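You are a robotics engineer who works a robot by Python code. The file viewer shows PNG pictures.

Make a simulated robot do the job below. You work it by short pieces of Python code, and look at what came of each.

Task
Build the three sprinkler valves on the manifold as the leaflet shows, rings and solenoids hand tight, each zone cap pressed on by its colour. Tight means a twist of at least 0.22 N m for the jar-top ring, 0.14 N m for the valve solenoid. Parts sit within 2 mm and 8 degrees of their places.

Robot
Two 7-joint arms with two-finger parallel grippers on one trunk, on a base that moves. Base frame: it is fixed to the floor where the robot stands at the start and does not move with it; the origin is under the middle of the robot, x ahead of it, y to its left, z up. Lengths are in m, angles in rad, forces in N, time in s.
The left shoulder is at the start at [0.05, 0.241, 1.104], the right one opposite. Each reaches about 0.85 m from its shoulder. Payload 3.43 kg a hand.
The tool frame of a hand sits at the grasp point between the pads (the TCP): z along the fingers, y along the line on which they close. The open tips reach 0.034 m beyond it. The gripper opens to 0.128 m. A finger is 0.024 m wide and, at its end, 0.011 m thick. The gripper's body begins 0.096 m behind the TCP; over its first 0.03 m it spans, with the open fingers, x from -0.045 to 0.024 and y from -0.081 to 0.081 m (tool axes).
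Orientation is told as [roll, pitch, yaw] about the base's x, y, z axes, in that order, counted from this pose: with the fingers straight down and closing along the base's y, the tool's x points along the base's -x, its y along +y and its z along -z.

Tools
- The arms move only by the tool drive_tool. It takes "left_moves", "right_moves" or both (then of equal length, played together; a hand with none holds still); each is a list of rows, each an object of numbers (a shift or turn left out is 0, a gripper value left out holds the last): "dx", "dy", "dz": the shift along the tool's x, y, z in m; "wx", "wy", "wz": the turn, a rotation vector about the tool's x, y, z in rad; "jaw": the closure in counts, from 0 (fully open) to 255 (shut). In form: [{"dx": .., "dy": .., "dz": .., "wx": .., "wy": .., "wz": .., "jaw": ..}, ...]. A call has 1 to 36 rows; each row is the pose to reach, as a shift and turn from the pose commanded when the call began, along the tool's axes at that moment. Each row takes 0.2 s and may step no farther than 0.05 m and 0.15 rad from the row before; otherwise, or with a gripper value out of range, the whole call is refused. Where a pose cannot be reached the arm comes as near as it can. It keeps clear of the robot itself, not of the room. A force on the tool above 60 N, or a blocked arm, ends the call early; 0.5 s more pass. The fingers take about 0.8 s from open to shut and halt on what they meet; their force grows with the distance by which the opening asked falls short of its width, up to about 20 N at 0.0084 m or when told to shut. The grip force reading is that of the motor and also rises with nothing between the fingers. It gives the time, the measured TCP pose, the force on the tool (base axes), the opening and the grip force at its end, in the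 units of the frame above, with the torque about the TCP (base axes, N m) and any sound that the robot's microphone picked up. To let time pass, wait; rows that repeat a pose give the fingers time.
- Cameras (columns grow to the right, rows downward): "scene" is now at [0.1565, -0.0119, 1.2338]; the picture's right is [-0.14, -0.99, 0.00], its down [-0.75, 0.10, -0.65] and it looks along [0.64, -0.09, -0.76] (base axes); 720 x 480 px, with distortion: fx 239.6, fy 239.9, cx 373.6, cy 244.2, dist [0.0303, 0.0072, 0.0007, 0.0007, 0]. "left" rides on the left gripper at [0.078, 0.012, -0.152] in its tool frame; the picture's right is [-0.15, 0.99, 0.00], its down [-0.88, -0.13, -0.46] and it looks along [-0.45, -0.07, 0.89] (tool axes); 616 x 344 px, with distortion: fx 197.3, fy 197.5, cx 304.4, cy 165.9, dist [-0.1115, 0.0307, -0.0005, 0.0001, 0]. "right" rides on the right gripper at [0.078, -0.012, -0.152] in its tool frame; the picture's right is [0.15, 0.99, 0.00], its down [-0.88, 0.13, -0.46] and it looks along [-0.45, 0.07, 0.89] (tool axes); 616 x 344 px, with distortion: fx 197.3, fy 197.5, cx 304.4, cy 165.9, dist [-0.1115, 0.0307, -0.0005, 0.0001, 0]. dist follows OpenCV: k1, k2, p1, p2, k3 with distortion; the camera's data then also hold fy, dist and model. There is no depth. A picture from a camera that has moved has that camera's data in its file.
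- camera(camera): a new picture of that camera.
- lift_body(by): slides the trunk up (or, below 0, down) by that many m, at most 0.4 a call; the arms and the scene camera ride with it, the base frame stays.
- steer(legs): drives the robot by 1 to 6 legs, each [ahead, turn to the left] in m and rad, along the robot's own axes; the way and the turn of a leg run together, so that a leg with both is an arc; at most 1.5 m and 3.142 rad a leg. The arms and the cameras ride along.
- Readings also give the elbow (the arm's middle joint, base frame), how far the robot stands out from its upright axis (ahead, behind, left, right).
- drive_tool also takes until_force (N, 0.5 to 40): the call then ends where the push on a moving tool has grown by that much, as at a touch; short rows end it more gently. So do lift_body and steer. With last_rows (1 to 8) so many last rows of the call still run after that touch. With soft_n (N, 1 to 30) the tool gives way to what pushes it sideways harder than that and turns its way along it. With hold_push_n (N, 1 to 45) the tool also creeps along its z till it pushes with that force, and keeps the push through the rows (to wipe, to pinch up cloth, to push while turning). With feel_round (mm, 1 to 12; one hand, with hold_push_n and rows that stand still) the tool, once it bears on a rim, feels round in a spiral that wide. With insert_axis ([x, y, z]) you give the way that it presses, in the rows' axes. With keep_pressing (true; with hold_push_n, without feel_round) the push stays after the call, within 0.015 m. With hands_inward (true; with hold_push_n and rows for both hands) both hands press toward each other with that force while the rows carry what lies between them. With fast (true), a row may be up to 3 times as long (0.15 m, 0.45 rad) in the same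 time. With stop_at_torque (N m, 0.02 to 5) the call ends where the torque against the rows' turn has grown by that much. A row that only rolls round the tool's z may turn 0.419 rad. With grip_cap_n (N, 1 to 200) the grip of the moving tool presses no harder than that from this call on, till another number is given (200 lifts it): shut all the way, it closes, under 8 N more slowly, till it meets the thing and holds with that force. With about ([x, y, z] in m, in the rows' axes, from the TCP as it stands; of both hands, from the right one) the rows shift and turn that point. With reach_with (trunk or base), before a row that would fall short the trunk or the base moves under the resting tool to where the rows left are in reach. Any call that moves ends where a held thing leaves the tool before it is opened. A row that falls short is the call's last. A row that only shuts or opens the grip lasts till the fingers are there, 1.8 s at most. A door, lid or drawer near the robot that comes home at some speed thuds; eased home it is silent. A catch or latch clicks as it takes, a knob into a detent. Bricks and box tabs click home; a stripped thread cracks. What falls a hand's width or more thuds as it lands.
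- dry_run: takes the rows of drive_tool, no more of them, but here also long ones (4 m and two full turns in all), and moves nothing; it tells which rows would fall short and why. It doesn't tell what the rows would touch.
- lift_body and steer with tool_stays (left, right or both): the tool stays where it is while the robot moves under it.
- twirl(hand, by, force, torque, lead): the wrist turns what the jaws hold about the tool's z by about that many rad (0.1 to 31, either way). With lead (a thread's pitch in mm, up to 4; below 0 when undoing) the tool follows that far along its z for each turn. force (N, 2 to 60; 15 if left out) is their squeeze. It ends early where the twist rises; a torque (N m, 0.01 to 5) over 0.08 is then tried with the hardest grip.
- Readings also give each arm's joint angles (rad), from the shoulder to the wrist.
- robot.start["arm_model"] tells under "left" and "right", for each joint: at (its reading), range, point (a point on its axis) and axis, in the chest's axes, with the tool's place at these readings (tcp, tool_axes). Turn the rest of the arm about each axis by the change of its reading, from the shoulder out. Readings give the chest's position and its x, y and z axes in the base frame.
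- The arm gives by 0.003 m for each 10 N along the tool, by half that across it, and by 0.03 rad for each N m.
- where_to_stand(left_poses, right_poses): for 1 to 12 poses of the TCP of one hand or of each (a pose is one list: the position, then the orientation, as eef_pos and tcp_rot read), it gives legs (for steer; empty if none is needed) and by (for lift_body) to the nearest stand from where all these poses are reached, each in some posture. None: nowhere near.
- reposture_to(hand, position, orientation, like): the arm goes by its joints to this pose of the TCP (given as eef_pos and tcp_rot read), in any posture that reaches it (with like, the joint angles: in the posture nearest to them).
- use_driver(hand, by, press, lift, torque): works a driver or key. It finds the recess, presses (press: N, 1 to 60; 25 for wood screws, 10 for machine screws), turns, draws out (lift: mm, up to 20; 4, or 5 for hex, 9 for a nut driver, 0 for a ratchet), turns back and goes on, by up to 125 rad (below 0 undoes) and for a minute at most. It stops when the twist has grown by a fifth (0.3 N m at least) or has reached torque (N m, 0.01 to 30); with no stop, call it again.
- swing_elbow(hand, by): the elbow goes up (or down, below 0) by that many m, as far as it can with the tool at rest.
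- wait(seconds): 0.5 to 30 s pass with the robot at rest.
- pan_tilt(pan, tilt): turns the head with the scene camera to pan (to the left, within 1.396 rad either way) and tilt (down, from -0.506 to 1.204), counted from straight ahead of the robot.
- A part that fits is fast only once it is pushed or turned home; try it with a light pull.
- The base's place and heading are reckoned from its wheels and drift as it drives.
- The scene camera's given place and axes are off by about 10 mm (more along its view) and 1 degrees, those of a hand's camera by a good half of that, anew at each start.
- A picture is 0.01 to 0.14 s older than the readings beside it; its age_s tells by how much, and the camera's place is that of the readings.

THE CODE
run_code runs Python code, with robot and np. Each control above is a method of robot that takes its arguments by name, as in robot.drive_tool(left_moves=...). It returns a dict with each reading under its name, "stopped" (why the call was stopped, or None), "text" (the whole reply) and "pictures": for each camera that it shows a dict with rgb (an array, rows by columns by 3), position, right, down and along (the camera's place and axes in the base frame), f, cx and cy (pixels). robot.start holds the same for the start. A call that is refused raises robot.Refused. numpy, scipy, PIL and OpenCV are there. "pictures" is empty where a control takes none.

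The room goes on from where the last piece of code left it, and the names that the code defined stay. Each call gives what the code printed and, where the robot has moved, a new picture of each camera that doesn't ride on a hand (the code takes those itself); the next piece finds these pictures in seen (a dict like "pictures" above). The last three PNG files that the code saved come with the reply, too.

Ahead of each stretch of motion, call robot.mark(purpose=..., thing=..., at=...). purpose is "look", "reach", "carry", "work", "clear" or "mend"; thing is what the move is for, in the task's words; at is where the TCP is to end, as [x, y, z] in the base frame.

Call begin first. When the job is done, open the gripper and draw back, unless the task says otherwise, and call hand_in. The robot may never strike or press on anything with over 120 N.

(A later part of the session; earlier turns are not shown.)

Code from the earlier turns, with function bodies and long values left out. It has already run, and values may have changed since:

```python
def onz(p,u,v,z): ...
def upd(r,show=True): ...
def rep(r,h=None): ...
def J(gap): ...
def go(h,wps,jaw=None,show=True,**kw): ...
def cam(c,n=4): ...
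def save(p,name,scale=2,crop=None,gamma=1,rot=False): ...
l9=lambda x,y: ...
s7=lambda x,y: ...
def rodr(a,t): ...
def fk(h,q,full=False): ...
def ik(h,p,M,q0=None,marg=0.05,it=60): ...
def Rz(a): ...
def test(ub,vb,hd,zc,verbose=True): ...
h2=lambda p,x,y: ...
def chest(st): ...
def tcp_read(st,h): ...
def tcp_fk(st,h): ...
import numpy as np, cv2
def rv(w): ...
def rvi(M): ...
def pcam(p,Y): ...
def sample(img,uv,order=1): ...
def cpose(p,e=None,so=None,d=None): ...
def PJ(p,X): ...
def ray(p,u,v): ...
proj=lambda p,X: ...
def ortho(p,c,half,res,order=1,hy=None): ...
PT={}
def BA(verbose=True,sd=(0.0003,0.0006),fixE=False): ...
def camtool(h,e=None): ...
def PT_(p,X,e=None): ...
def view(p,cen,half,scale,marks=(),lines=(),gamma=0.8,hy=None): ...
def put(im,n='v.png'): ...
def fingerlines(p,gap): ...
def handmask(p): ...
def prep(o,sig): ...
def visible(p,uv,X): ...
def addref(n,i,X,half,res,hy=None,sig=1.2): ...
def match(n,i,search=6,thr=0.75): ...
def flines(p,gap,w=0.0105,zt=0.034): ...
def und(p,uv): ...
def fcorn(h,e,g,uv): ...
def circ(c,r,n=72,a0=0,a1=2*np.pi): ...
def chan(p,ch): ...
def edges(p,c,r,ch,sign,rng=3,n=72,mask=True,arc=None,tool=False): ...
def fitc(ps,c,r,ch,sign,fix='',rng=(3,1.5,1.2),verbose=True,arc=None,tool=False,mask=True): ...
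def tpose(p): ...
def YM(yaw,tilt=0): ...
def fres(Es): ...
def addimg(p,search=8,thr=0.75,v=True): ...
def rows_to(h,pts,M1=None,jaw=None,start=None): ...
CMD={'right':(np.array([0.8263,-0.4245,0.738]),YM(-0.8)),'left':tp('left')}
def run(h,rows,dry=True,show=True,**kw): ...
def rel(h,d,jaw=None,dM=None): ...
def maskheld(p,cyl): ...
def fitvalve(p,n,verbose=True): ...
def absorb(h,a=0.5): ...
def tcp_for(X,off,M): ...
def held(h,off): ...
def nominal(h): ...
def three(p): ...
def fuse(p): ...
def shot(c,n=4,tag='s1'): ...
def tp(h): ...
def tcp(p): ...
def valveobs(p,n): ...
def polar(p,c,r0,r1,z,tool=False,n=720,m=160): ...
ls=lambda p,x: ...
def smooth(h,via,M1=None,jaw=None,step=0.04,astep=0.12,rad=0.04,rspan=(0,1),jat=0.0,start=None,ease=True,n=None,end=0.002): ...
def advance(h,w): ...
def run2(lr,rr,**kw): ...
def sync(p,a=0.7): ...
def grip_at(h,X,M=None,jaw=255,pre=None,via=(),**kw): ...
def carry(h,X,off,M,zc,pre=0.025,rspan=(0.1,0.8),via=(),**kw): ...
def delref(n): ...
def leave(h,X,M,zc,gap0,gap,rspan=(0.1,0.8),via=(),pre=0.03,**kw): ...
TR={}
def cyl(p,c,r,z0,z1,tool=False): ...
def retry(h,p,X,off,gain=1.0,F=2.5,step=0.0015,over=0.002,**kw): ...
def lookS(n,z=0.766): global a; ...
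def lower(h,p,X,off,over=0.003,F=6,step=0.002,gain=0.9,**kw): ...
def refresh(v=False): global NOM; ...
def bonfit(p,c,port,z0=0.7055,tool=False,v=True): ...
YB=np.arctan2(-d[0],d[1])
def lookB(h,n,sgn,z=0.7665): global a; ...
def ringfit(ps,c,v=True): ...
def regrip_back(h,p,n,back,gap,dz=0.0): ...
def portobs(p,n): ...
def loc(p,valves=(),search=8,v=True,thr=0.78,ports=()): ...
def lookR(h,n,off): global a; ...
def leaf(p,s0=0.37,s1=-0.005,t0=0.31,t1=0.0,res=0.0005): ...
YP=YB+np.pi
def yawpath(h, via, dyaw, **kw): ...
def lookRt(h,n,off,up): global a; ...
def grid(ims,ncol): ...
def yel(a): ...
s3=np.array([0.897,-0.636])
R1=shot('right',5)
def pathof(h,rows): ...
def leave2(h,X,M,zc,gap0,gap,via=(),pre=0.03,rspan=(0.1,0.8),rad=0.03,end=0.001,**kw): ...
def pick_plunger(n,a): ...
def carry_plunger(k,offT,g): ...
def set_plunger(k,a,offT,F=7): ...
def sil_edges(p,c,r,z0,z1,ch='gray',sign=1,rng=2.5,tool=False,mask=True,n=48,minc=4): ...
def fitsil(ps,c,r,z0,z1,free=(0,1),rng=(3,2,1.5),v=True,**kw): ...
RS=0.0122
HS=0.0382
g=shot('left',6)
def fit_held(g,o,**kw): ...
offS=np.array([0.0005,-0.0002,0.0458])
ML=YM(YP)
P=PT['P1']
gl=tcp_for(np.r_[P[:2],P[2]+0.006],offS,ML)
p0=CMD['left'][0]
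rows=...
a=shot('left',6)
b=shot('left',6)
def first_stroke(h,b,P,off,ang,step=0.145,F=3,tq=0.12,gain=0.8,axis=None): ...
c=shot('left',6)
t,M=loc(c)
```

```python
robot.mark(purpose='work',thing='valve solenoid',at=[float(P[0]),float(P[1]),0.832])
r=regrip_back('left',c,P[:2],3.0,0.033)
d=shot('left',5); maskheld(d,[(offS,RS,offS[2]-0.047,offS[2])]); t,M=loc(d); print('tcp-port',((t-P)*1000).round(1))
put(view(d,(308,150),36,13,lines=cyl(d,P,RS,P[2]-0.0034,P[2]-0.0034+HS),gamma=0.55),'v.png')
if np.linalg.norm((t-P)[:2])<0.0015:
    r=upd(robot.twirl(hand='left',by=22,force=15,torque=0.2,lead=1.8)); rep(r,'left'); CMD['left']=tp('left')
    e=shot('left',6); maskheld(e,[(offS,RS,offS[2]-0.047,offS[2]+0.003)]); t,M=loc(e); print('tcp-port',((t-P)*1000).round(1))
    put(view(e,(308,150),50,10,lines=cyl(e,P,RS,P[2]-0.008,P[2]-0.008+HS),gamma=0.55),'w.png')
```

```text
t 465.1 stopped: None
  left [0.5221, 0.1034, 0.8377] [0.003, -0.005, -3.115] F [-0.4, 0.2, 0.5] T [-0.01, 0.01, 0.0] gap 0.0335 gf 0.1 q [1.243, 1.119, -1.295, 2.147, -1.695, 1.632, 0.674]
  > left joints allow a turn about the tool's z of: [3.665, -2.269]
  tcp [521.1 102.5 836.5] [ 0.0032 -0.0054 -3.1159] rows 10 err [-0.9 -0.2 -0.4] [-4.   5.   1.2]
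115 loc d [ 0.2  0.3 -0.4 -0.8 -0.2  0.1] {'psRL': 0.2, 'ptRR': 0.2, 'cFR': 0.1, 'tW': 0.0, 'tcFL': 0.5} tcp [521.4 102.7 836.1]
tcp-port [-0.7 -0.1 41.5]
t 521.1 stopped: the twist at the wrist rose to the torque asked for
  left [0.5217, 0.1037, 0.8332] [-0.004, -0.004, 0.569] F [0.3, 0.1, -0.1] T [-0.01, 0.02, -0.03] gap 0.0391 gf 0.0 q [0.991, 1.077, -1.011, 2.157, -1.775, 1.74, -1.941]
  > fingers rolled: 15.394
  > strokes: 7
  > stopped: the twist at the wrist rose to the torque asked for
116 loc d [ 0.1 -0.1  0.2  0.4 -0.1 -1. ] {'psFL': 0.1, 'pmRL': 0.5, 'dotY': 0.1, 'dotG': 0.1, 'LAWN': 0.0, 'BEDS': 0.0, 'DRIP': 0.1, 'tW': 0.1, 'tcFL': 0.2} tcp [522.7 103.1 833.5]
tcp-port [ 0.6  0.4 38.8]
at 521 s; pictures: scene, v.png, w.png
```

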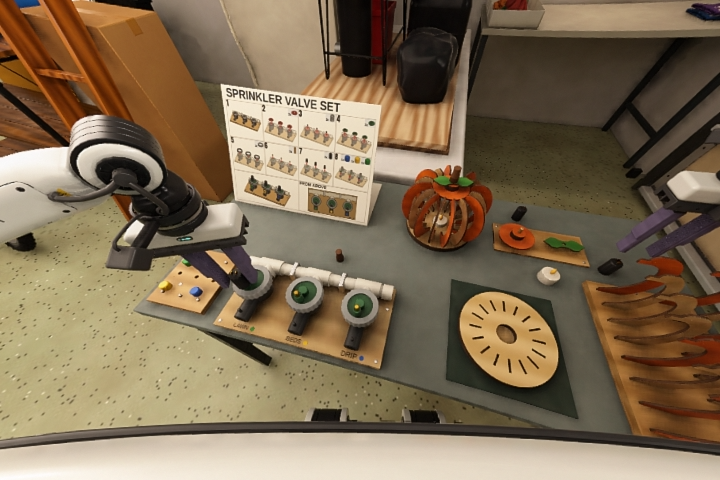

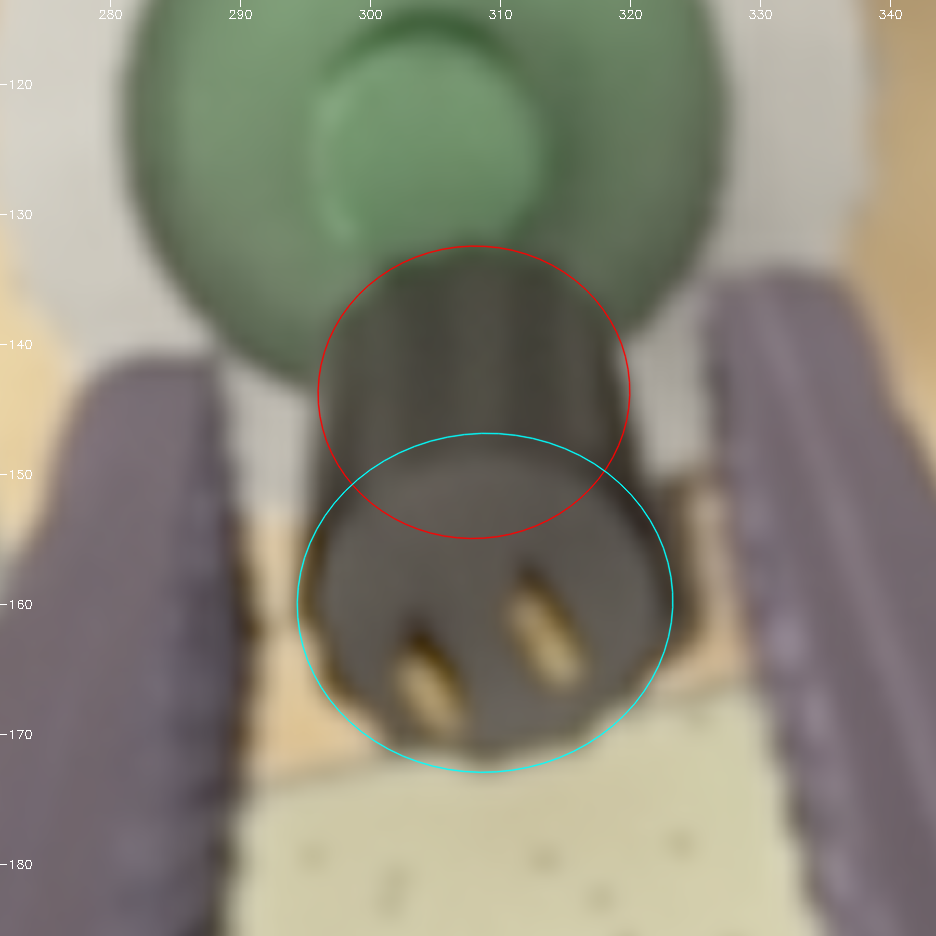

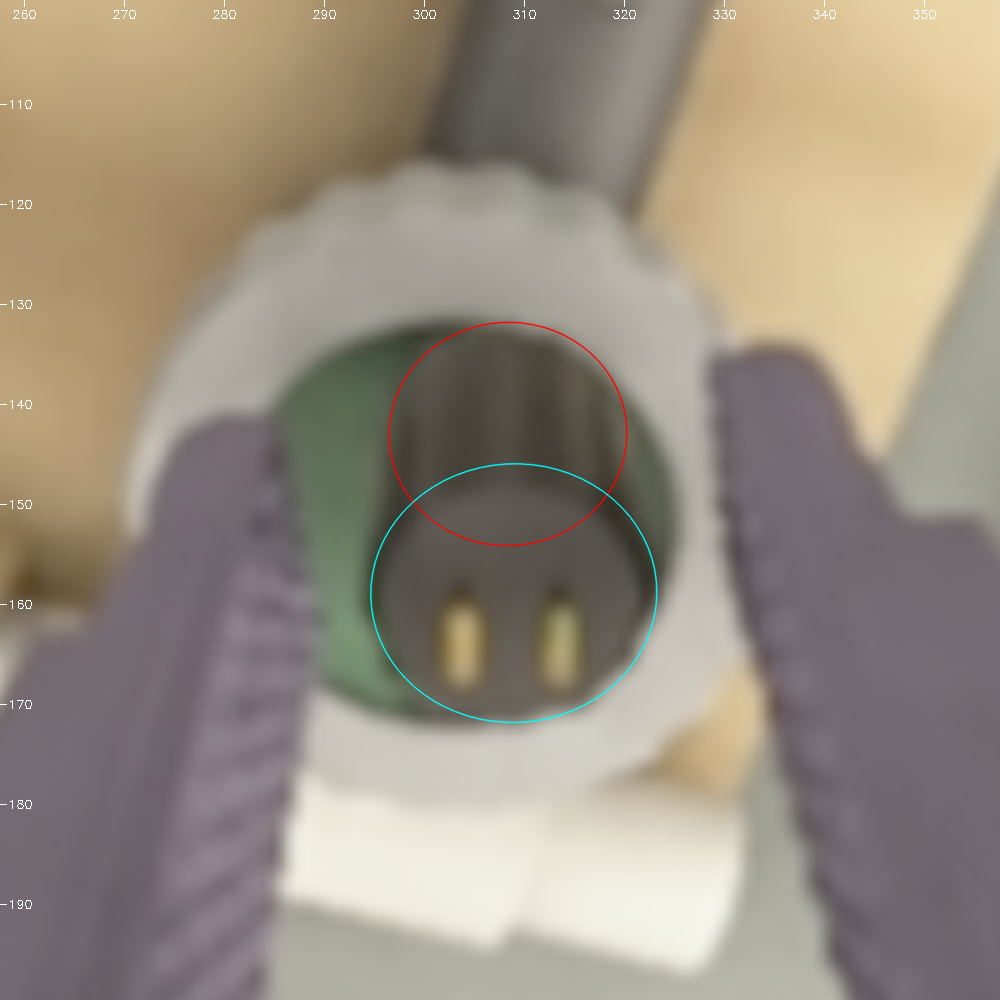

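```python
aR=shot('right',6); loc(aR)
S=shot('scene',5); addimg(S,8,0.78,False)
x3=fitsil([aR],s3,RS,0.701,0.701+HS,free=(0,1))
put(view(aR,(320,200),90,6,hy=60,gamma=0.7),'r.png')
put(view(S,(650,290),70,8,hy=60,gamma=0.7),'v.png')
put(view(R1,(545,190),70,8,hy=60,gamma=0.7),'w.png')
```

```text
117 loc d [ 0.  -0.3 -0.2 -0.7 -0.4  0.7] {'pmRL': 0.6, 'lidscrew': 0.1} tcp [ 898.7 -635.   819.7]
cyl [ 897.99 -635.9    12.2   701.    739.2 ] n [62] med 0.16
at 521 s; pictures: r.png, v.png, w.png
```

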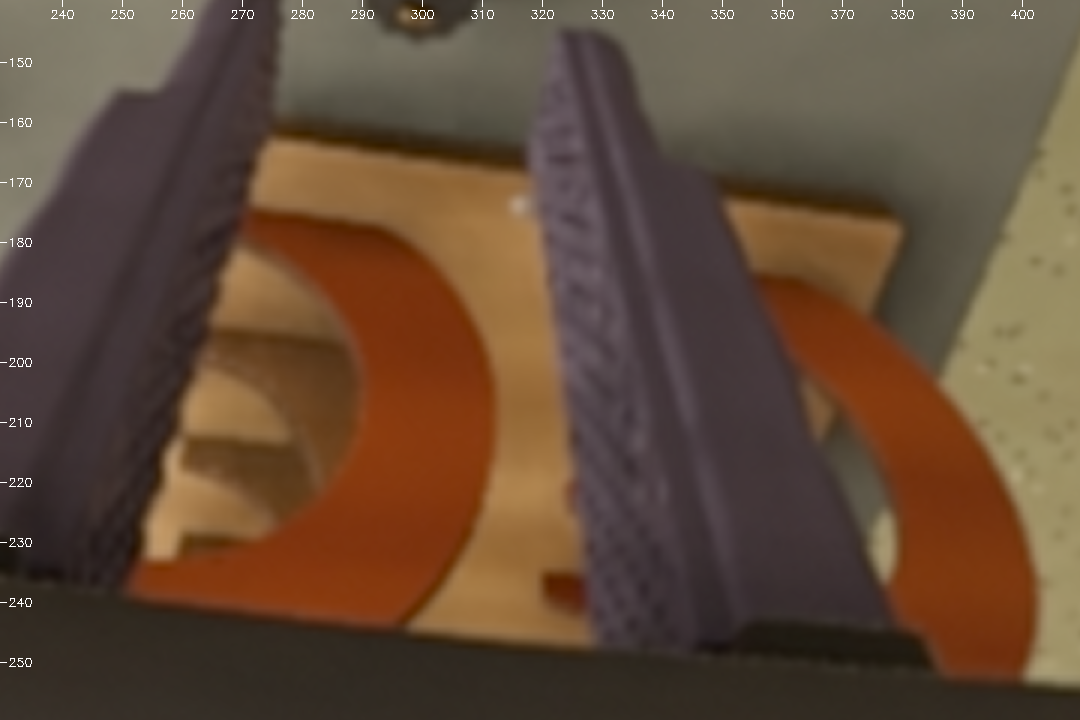

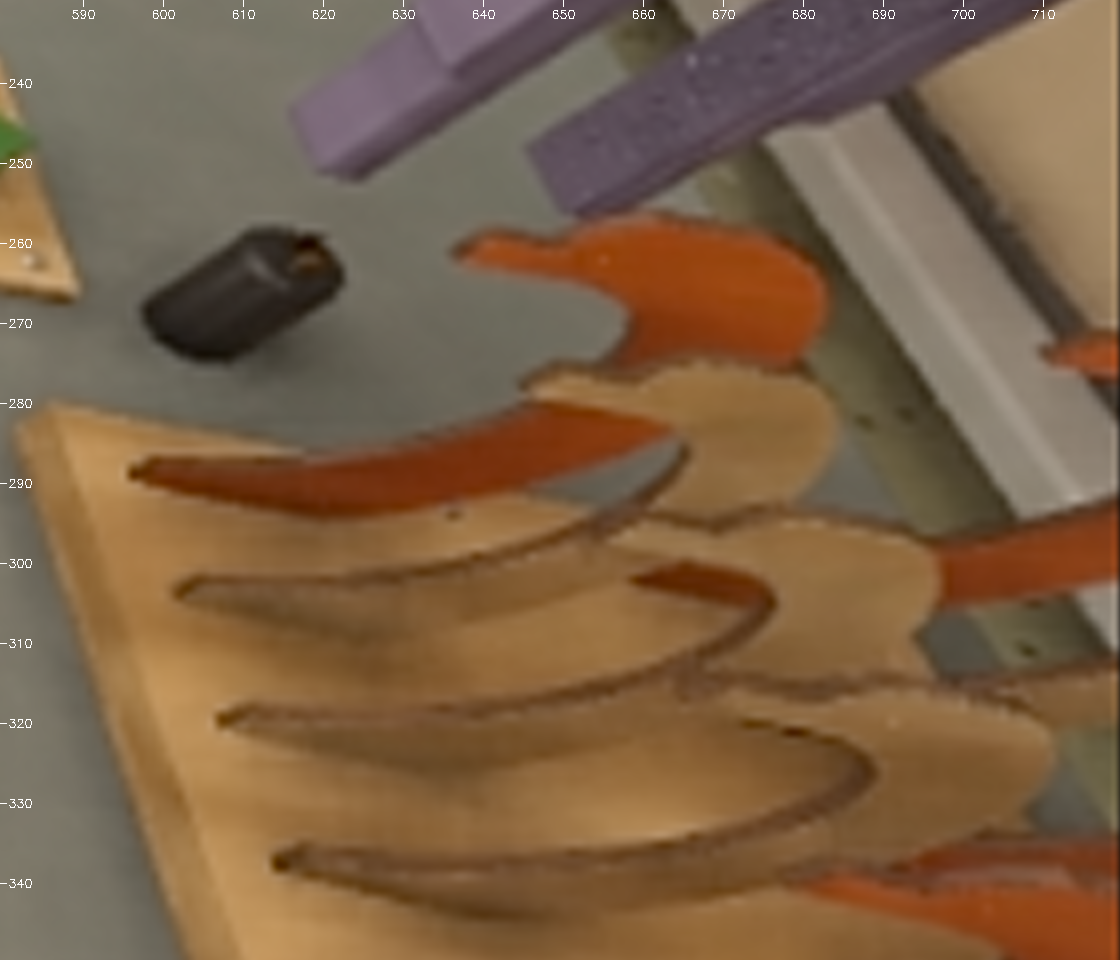

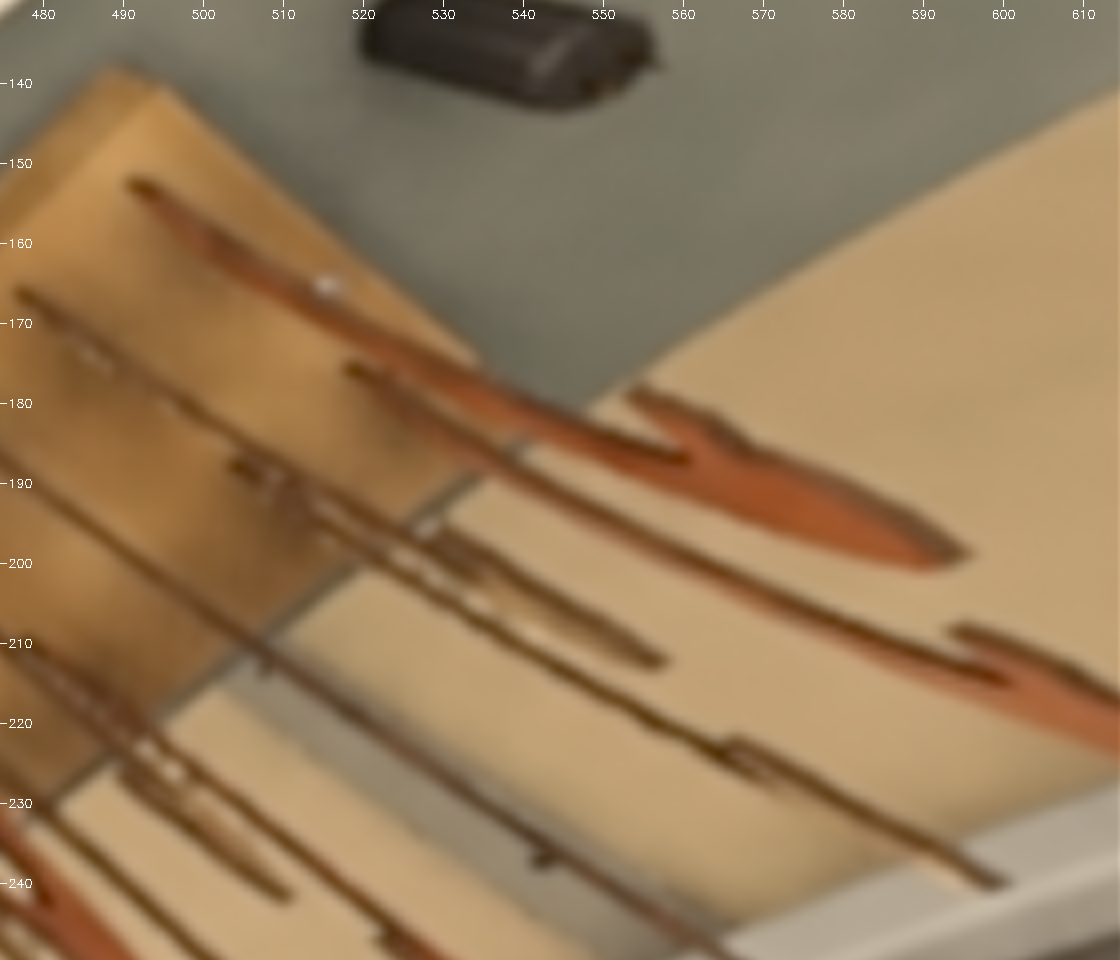

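```python
def tri2(obs):
    A=np.zeros((3,3));b=np.zeros(3)
    for p,u,v in obs:
        o,d=ray(p,u,v); d=d/np.linalg.norm(d); M=np.eye(3)-np.outer(d,d); A+=M;b+=M@o
    X=np.linalg.solve(A,b); return X,[(PJ(p,X)-[u,v]).round(1) for p,u,v in obs]
print(tri2([(S,636.5,261),(R1,553,178.5)]))
print(tri2([(S,596,288.5),(R1,490.5,152.5)]))
print(tri2([(S,710.5,274),(R1,593,208.5)]))
print(tri2([(S,658.5,302),(R1,517.5,175.5)]))
for uv in[(272,175),(294,178),(356,186)]: print(onz(aR,*uv,0.714))
# top outline of the nearest rib, on its plane
A_=onz(aR,272,175,0.714); B_=onz(aR,356,186,0.714); nn=np.cross(B_-A_,[0,0,1]); nn/=np.linalg.norm(nn); print(nn)
for uv in[(642,258),(650,258),(660,256),(670,257.5),(678,261),(683,267),(710.5,274),(718,271)]:
    o,d=ray(S,*uv); print(uv,(o+d*((A_-o)@nn)/(d@nn)).round(3))
```

```text
(array([ 0.8212, -0.5904,  0.8308]), [array([-0.1,  0.1]), array([0.3, 0. ])])
(array([ 0.8214, -0.5981,  0.7207]), [array([-0.1,  0. ]), array([0.1, 0. ])])
(array([ 0.8332, -0.6932,  0.8313]), [array([-0.1,  0.1]), array([0.2, 0. ])])
(array([ 0.8389, -0.7156,  0.7121]), [array([-1. ,  0.4]), array([1.1, 0.3])])
[ 0.8229 -0.614   0.714 ]
[ 0.8267 -0.646   0.714 ]
[ 0.8384 -0.7392  0.714 ]
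[-0.9924 -0.1229  0.    ]
(642, 258) [ 0.82  -0.589  0.843]
(650, 258) [ 0.821 -0.598  0.846]
(660, 256) [ 0.822 -0.605  0.855]
(670, 257.5) [ 0.823 -0.619  0.856]
(678, 261) [ 0.825 -0.634  0.851]
(683, 267) [ 0.827 -0.651  0.838]
(710.5, 274) [ 0.833 -0.692  0.832]
(718, 271) [ 0.833 -0.692  0.843]
at 521 s; pictures: none, as the robot has not moved
```

```python
s3=x3[:2].copy(); sync(aR,0.9); sync(e,0.7)
YC=0.55
p0=CMD['left'][0]; XG=np.r_[TR['cG'][:2]+[0.001,0],0.785]
lr=smooth('left',[np.r_[p0[:2],0.895],np.r_[XG[:2]-[0,0.03],0.875],np.r_[XG[:2],0.82],XG],YM(YC),jaw=J(0.036),jat=0.4,rad=0.03,end=0.001)
N=len(lr)
XR=np.r_[s3,0.747]
rr=smooth('right',[XR],YM(YB-np.pi),step=0.02,n=N-6,end=0.001); rr+=[dict(rr[-1])]+[dict(rr[-1],jaw=255)]*5
print(N,(pathof('left',lr)*1000).round(0),(pathof('right',rr)*1000).round(0))
robot.mark(purpose='reach',thing='valve solenoid',at=XR.tolist())
r=run2(lr,rr)
g=shot('right',6); t,M=loc(g)
o=M.T@(np.r_[s3,0.701]-t); print('expected bottom in tool',(o*1000).round(2))
put(view(g,(300,150),30,16,lines=cyl(g,o,RS,o[2],o[2]-HS,tool=True),gamma=0.55),'v.png')
aL=shot('left',6); loc(aL)
put(view(aL,(308,172),308,2,hy=172),'l.png')
```

```text
13 [[523. 103. 848.]
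 [523. 106. 880.]
 [526. 138. 891.]
 [530. 175. 887.]
 [534. 212. 883.]
 [538. 249. 879.]
 [540. 284. 866.]
 [541. 304. 835.]
 [541. 312. 809.]
 [541. 313. 796.]
 [541. 313. 789.]
 [541. 313. 786.]
 [541. 313. 785.]] [[ 898. -635.  806.]
 [ 898. -635.  787.]
 [ 898. -636.  769.]
 [ 898. -636.  757.]
 [ 898. -636.  751.]
 [ 898. -636.  748.]
 [ 898. -636.  747.]
 [ 898. -636.  747.]
 [ 898. -636.  747.]
 [ 898. -636.  747.]
 [ 898. -636.  747.]
 [ 898. -636.  747.]
 [ 898. -636.  747.]]
t 524.1 stopped: None
  left [0.5412, 0.3141, 0.7854] [0.003, -0.001, 0.55] F [0.7, 0.5, 0.0] T [0.02, 0.0, 0.02] gap 0.0359 gf 0.0 q [0.946, 1.168, -0.979, 1.503, -1.806, 1.559, -2.681]
  right [0.8967, -0.6361, 0.7479] [0.003, 0.0, -3.014] F [-0.9, 0.1, -0.2] T [0.01, 0.02, -0.02] gap 0.025 gf 20.4 q [1.201, 1.19, -1.426, 1.152, -1.618, 1.333, 0.188]
  > left joints allow a turn about the tool's z of: [0.175, -5.76]
  > right joints allow a turn about the tool's z of: [2.793, -3.142]
  left tcp [541.4 313.4 785.8] err [ 0.4 -0.   0.8] [ 3.5 -0.7  0.3]
  right tcp [ 897.  -636.1  748.6] err [-1.  -0.2  1.6] [-3.5 -0.7  1.9]
119 no marks
expected bottom in tool [ 1.   -0.27 47.55]
120 loc d [-0.6  0.3  0.4  0.   0.2 -0.6] {'psRL': 0.3, 'tW': 0.2, 'tcFL': 0.1} tcp [540.8 313.6 786.1]
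at 524 s; pictures: scene, v.png, l.png
```

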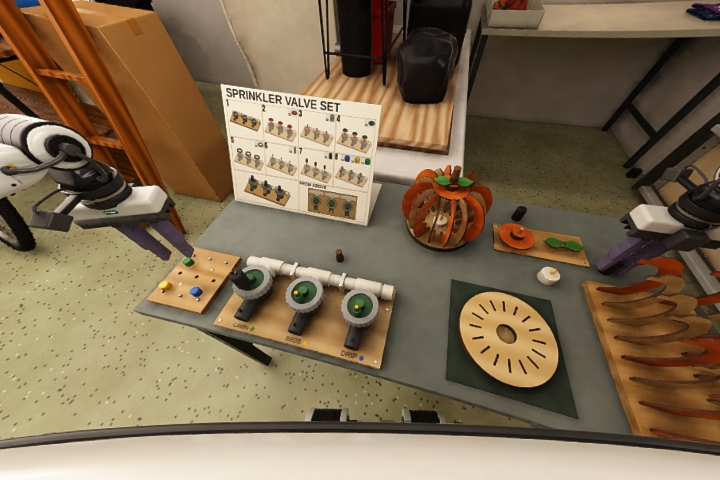

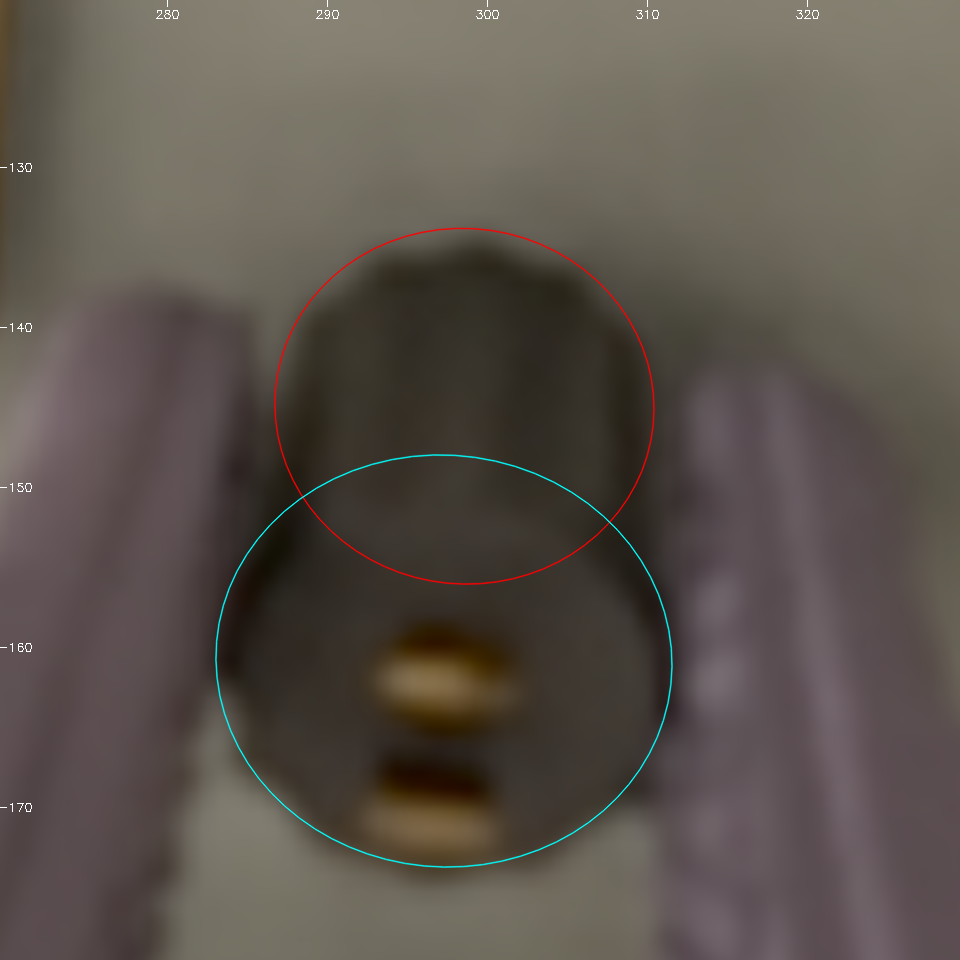

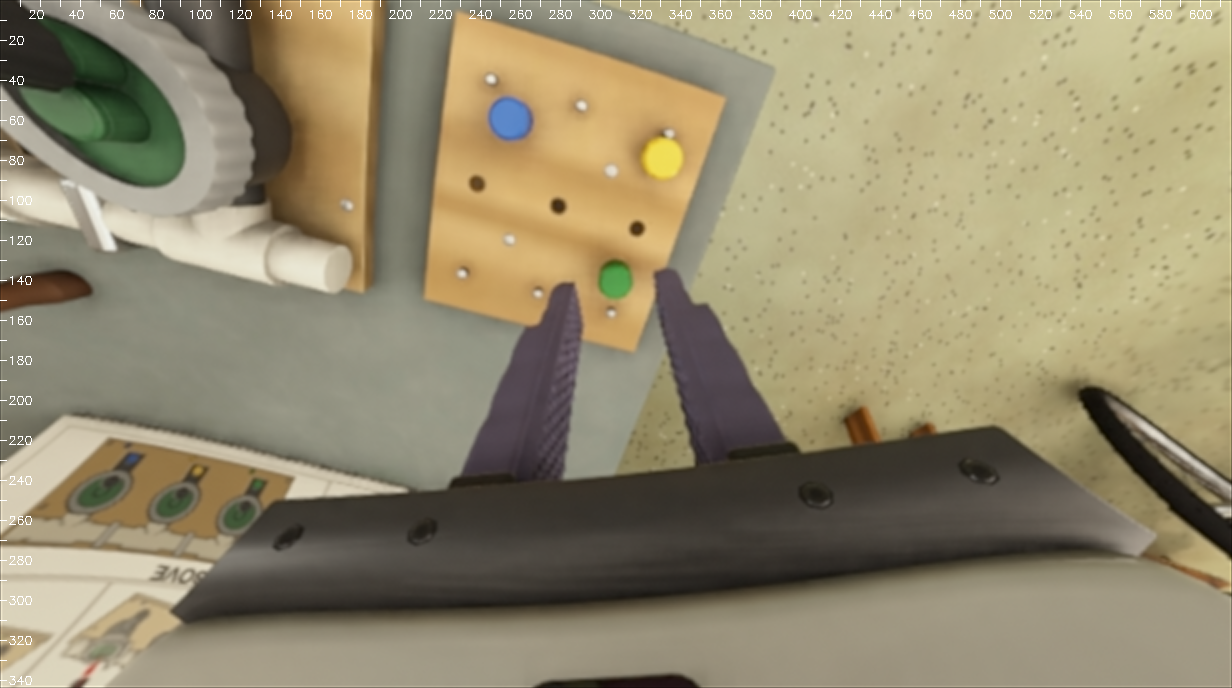

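```python
xh=fitsil([g],[0,-0.0002],RS,o[2],o[2]-HS,free=(0,),tool=True,mask=False)
offS=np.array([xh[0],-0.0002,o[2]])
P=PT['P2']; YS=-0.9; MR=YM(YS); CMD['right']=tp('right')
gl=tcp_for(np.r_[P[:2],P[2]+0.006],offS,MR); p0=CMD['right'][0]
rows=smooth('right',[np.r_[p0[:2],0.93],[0.76,-0.44,0.935],np.r_[gl[0]+0.02,gl[1]-0.04,0.895],np.r_[gl[:2],gl[2]+0.025],gl],MR,rad=0.035,end=0.001,rspan=(0.25,0.88),step=0.042)
print((pathof('right',rows)*1000).round(0))
robot.mark(purpose='carry',thing='valve solenoid',at=[float(P[0]),float(P[1]),0.84])
r=run('right',rows)
def look_sol(h,P,off,name='v.png',k=None):
    a=shot(h,6); maskheld(a,[(off,RS,off[2]-0.047,off[2])]); t,M=loc(a)
    print('bottom - port',((t+M@off-P)*1000).round(1),'tcp-port',((t-P)*1000).round(1))
    L=cyl(a,off,RS,off[2],off[2]-HS,tool=True)+[PJ(a,circ(P,0.0075))]
    if k: L+=[PJ(a,circ(np.r_[PT['V%d'%k][:2],0.783],0.009)),PJ(a,circ(np.r_[PT['V%d'%k][:2],0.7746],0.026))]
    put(view(a,(303,150),44,11,lines=L,gamma=0.55),name); return a
a=look_sol('right',P,offS,k=2)
```

```text
cyl [ 0.17 -0.2  12.2  47.55  9.35] n [61] med 0.27
[[ 897. -636.  765.]
 [ 897. -636.  801.]
 [ 897. -636.  843.]
 [ 897. -636.  884.]
 [ 891. -627.  923.]
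 [ 868. -594.  931.]
 [ 848. -566.  932.]
 [ 829. -539.  932.]
 [ 811. -512.  933.]
 [ 792. -486.  934.]
 [ 773. -459.  934.]
 [ 756. -431.  934.]
 [ 740. -403.  931.]
 [ 725. -374.  928.]
 [ 710. -345.  925.]
 [ 695. -317.  922.]
 [ 680. -288.  919.]
 [ 665. -259.  916.]
 [ 650. -231.  913.]
 [ 635. -202.  910.]
 [ 620. -173.  907.]
 [ 605. -144.  904.]
 [ 589. -116.  901.]
 [ 574.  -86.  898.]
 [ 555.  -50.  891.]
 [ 541.  -22.  875.]
 [ 537.  -15.  861.]
 [ 537.  -14.  853.]
 [ 537.  -14.  850.]
 [ 537.  -14.  848.]]
t 530.4 stopped: None
  right [0.5393, -0.0142, 0.8475] [0.0, 0.003, -0.9] F [0.3, 0.4, -1.4] T [-0.01, -0.02, 0.0] gap 0.025 gf 20.4 q [1.468, -0.241, -1.531, 1.393, -1.679, 1.614, -0.255]
  > right joints allow a turn about the tool's z of: [3.316, -2.618]
  tcp [539.3 -14.3 847.5] [ 0.0002  0.0025 -0.9009] rows 30 err [ 2.3 -0.2 -0.5] [ 2.1  1.4 -0.9]
121 loc d [-0.2 -0.1  0.1 -0.2  0.6 -0.4] {'psFR': 0.5, 'dotB': 0.1, 'dotY': 0.1, 'dotG': 0.1, 'cFR': 0.2, 'BEDS': 0.1, 'DRIP': 0.1} tcp [539.  -14.5 847.6]
bottom - port [ 1.9 -0.3  5.6] tcp-port [ 2.2 -0.4 53.1]
at 530 s; pictures: scene, v.png
```

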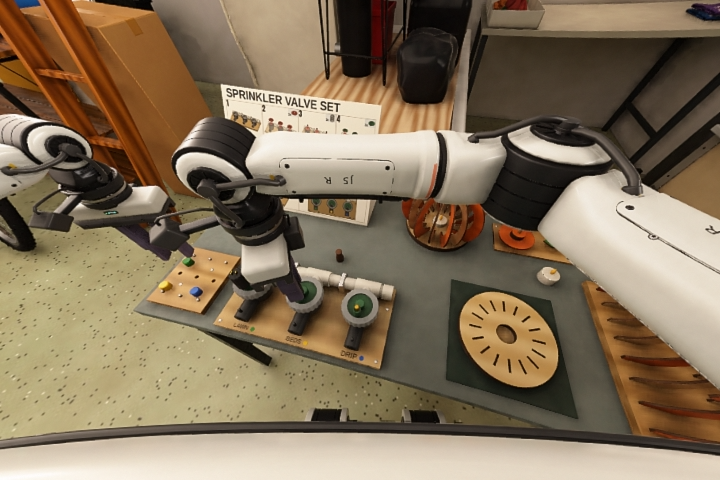

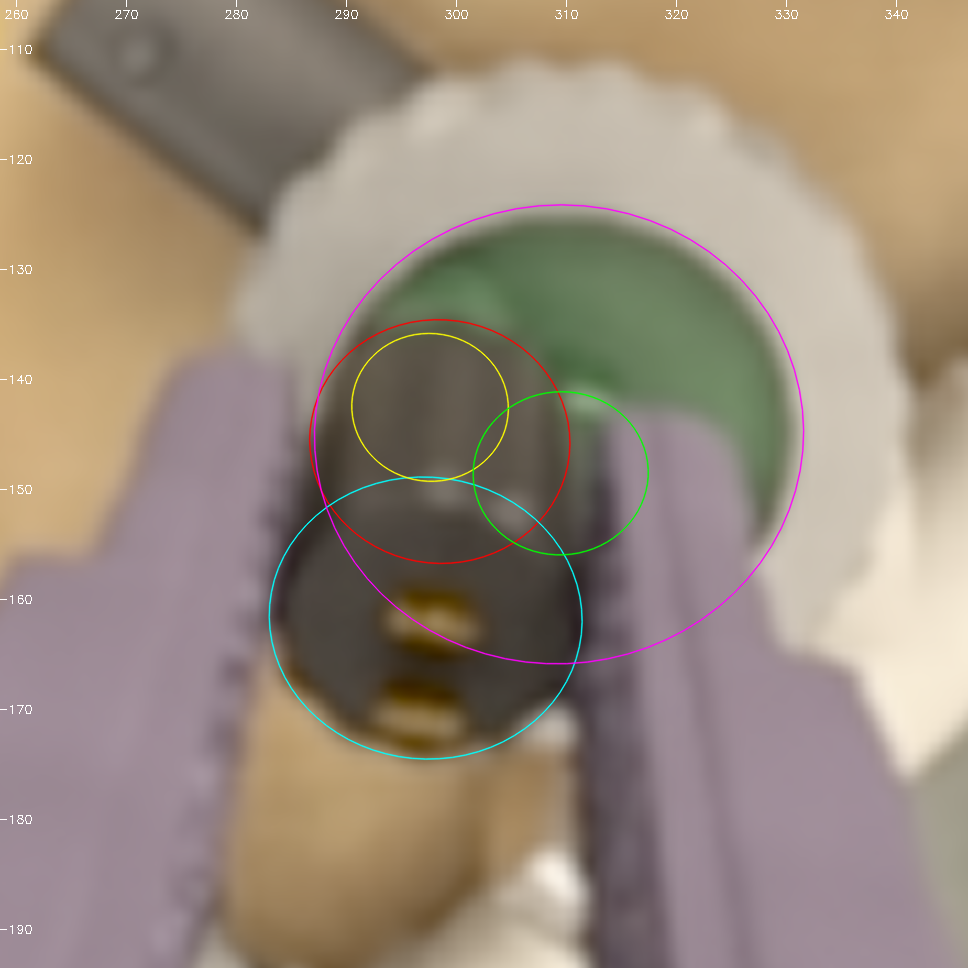

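```python
robot.mark(purpose='carry',thing='valve solenoid',at=[float(P[0]),float(P[1]),0.839])
r=lower('right',a,P,offS,over=0.007,F=5,step=0.002)
b=look_sol('right',P,offS,k=2)
```

```text
shift [-1.9  0.3 -5.6]
t 532.8 stopped: stopped in row 8 (right hand): the force on the tool changed by as much as was asked; the commanded pose now lies on the row's line, as far along as the tool got
  right [0.5375, -0.0148, 0.8383] [-0.001, 0.002, -0.904] F [0.4, -0.4, -0.1] T [0.02, -0.03, -0.01] gap 0.025 gf 20.4 q [1.456, -0.243, -1.546, 1.395, -1.691, 1.6, -0.25]
  > right joints allow a turn about the tool's z of: [3.316, -2.618]
  > stopped in row 8 (right hand): the force on the tool changed by as much as was asked; the commanded pose now lies on the row's line, as far along as the tool got
  tcp [537.2 -14.5 838.8] [ 0.001   0.0017 -0.9023] rows 8 err [0. 0. 0.] [0. 0. 0.]
122 loc d [-0.  -0.1 -0.1  0.3  0.1  0. ] {'dotB': 0.1, 'dotY': 0.1, 'dotG': 0.0, 'cFR': 0.2, 'BEDS': 0.1, 'DRIP': 0.1} tcp [537.2 -14.5 838.7]
bottom - port [ 0.2 -0.3 -3.4] tcp-port [ 0.5 -0.4 44.1]
at 533 s; pictures: scene, v.png
```

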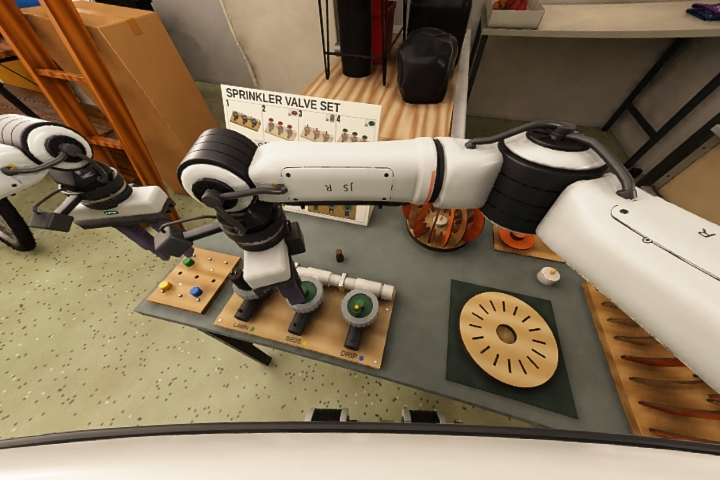

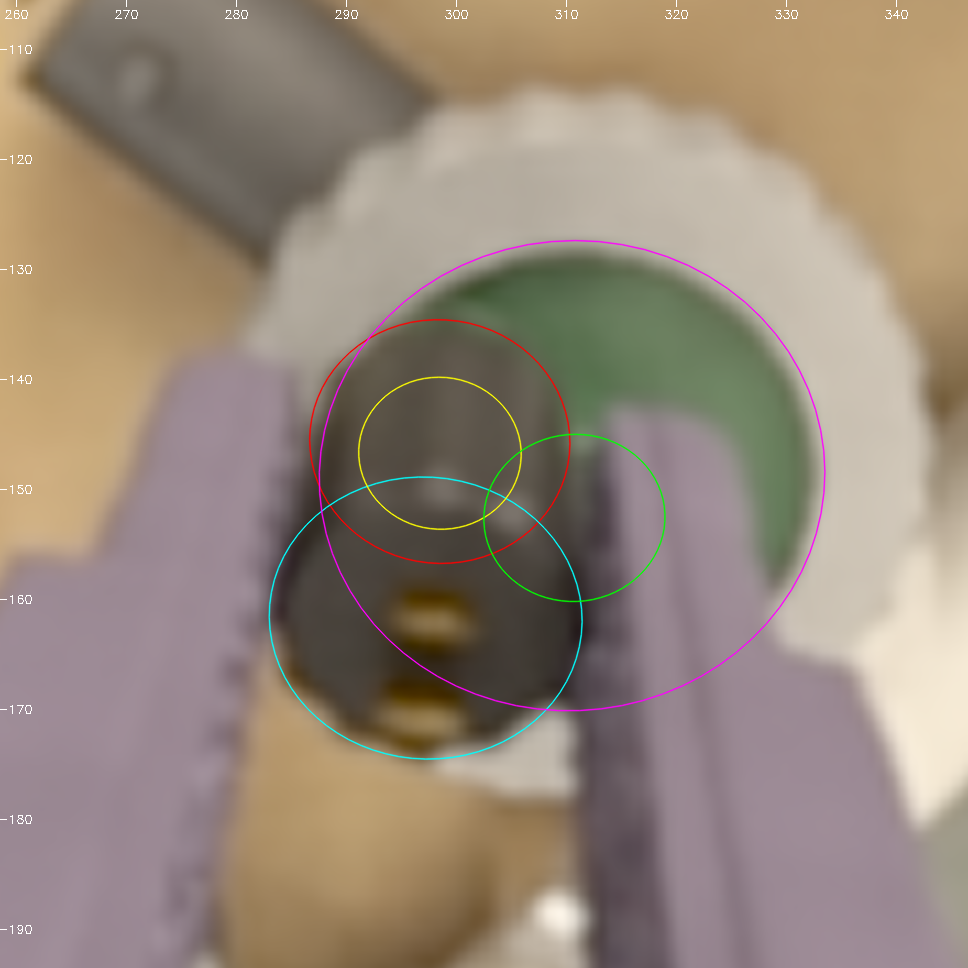

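```python
robot.mark(purpose='work',thing='valve solenoid',at=[float(P[0]),float(P[1]),0.834])
r=first_stroke('right',b,P,offS,2.9)
c=look_sol('right',P,offS,k=2)
t,M=tcp(c)
if r['stopped'] is None and np.linalg.norm((t-P)[:2])<0.002:
    r=regrip_back('right',c,P[:2],2.8,0.033)
    d=look_sol('right',P,offS,k=2); t,M=tcp(d)
    if np.linalg.norm((t-P)[:2])<0.0015:
        r=upd(robot.twirl(hand='right',by=22,force=15,torque=0.2,lead=1.8)); rep(r,'right'); CMD['right']=tp('right')
        e=shot('right',6); maskheld(e,[(offS,RS,offS[2]-0.047,offS[2]+0.003)]); t,M=loc(e); print('tcp-port',((t-P)*1000).round(1))
        put(view(e,(303,150),50,10,lines=cyl(e,P,RS,P[2]-0.008,P[2]-0.008+HS),gamma=0.55),'w.png')
```

```text
t 537.3 stopped: None
  right [0.5356, -0.0134, 0.8384] [-0.005, -0.002, 2.48] F [1.7, 2.5, 0.9] T [0.16, -0.14, 0.04] gap 0.025 gf 19.8 q [1.367, -0.25, -1.466, 1.4, -1.799, 1.684, 2.642]
  > right joints allow a turn about the tool's z of: [0.349, -5.585]
  tcp [536.  -13.8 837.7] [-0.0059 -0.0014  2.4806] rows 20 err [0. 0. 0.] [0. 0. 0.]
123 loc d [-0.4 -0.6  0.2 -0.9  0.5  0.6] {'psFR': 1.1, 'ptRR': 0.2, 'cFR': 0.2} tcp [535.6 -14.6 837.9]
bottom - port [-0.8 -0.3 -4.2] tcp-port [-1.2 -0.5 43.4]
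t 539.8 stopped: None
  right [0.5376, -0.0146, 0.8374] [-0.002, 0.001, -0.995] F [-0.1, -0.3, -0.5] T [-0.01, 0.02, 0.01] gap 0.0332 gf 0.1 q [1.464, -0.241, -1.564, 1.393, -1.676, 1.581, -0.161]
  > right joints allow a turn about the tool's z of: [3.142, -2.793]
  tcp [537.4 -14.6 836.9] [-0.0016  0.0028 -0.9934] rows 9 err [ 0.1 -1.4 -0.8] [0.6 3.3 9.2]
124 loc d [ 0.2 -0.1  0.1 -0.6  0.1 -0.1] {'dotB': 0.1, 'dotY': 0.2, 'dotG': 0.1, 'cFR': 0.1, 'BEDS': 0.0, 'DRIP': 0.1} tcp [537.5 -14.9 837. ]
bottom - port [ 0.4 -0.7 -5.1] tcp-port [ 0.8 -0.8 42.4]
t 604.4 stopped: the twist at the wrist rose to the torque asked for
  right [0.5378, -0.0134, 0.8331] [-0.004, 0.005, -0.658] F [0.2, 0.2, 0.7] T [0.02, -0.02, -0.02] gap 0.0389 gf 0.1 q [1.562, -0.251, -1.67, 1.379, -1.553, 1.473, -0.497]
  > fingers rolled: 16.336
  > strokes: 8
  > stopped: the twist at the wrist rose to the torque asked for
125 loc d [-0.5  0.1  0.3  0.   0.5  0.2] {'psFR': 1.1, 'ptRR': 0.1, 'dotB': 0.1, 'dotY': 0.0, 'dotG': 0.1, 'cFR': 0.1, 'LAWN': 0.2, 'BEDS': 0.1, 'DRIP': 0.0} tcp [537.6 -13.7 833. ]
tcp-port [ 0.8  0.4 38.5]
at 604 s; pictures: scene, v.png, w.png
```

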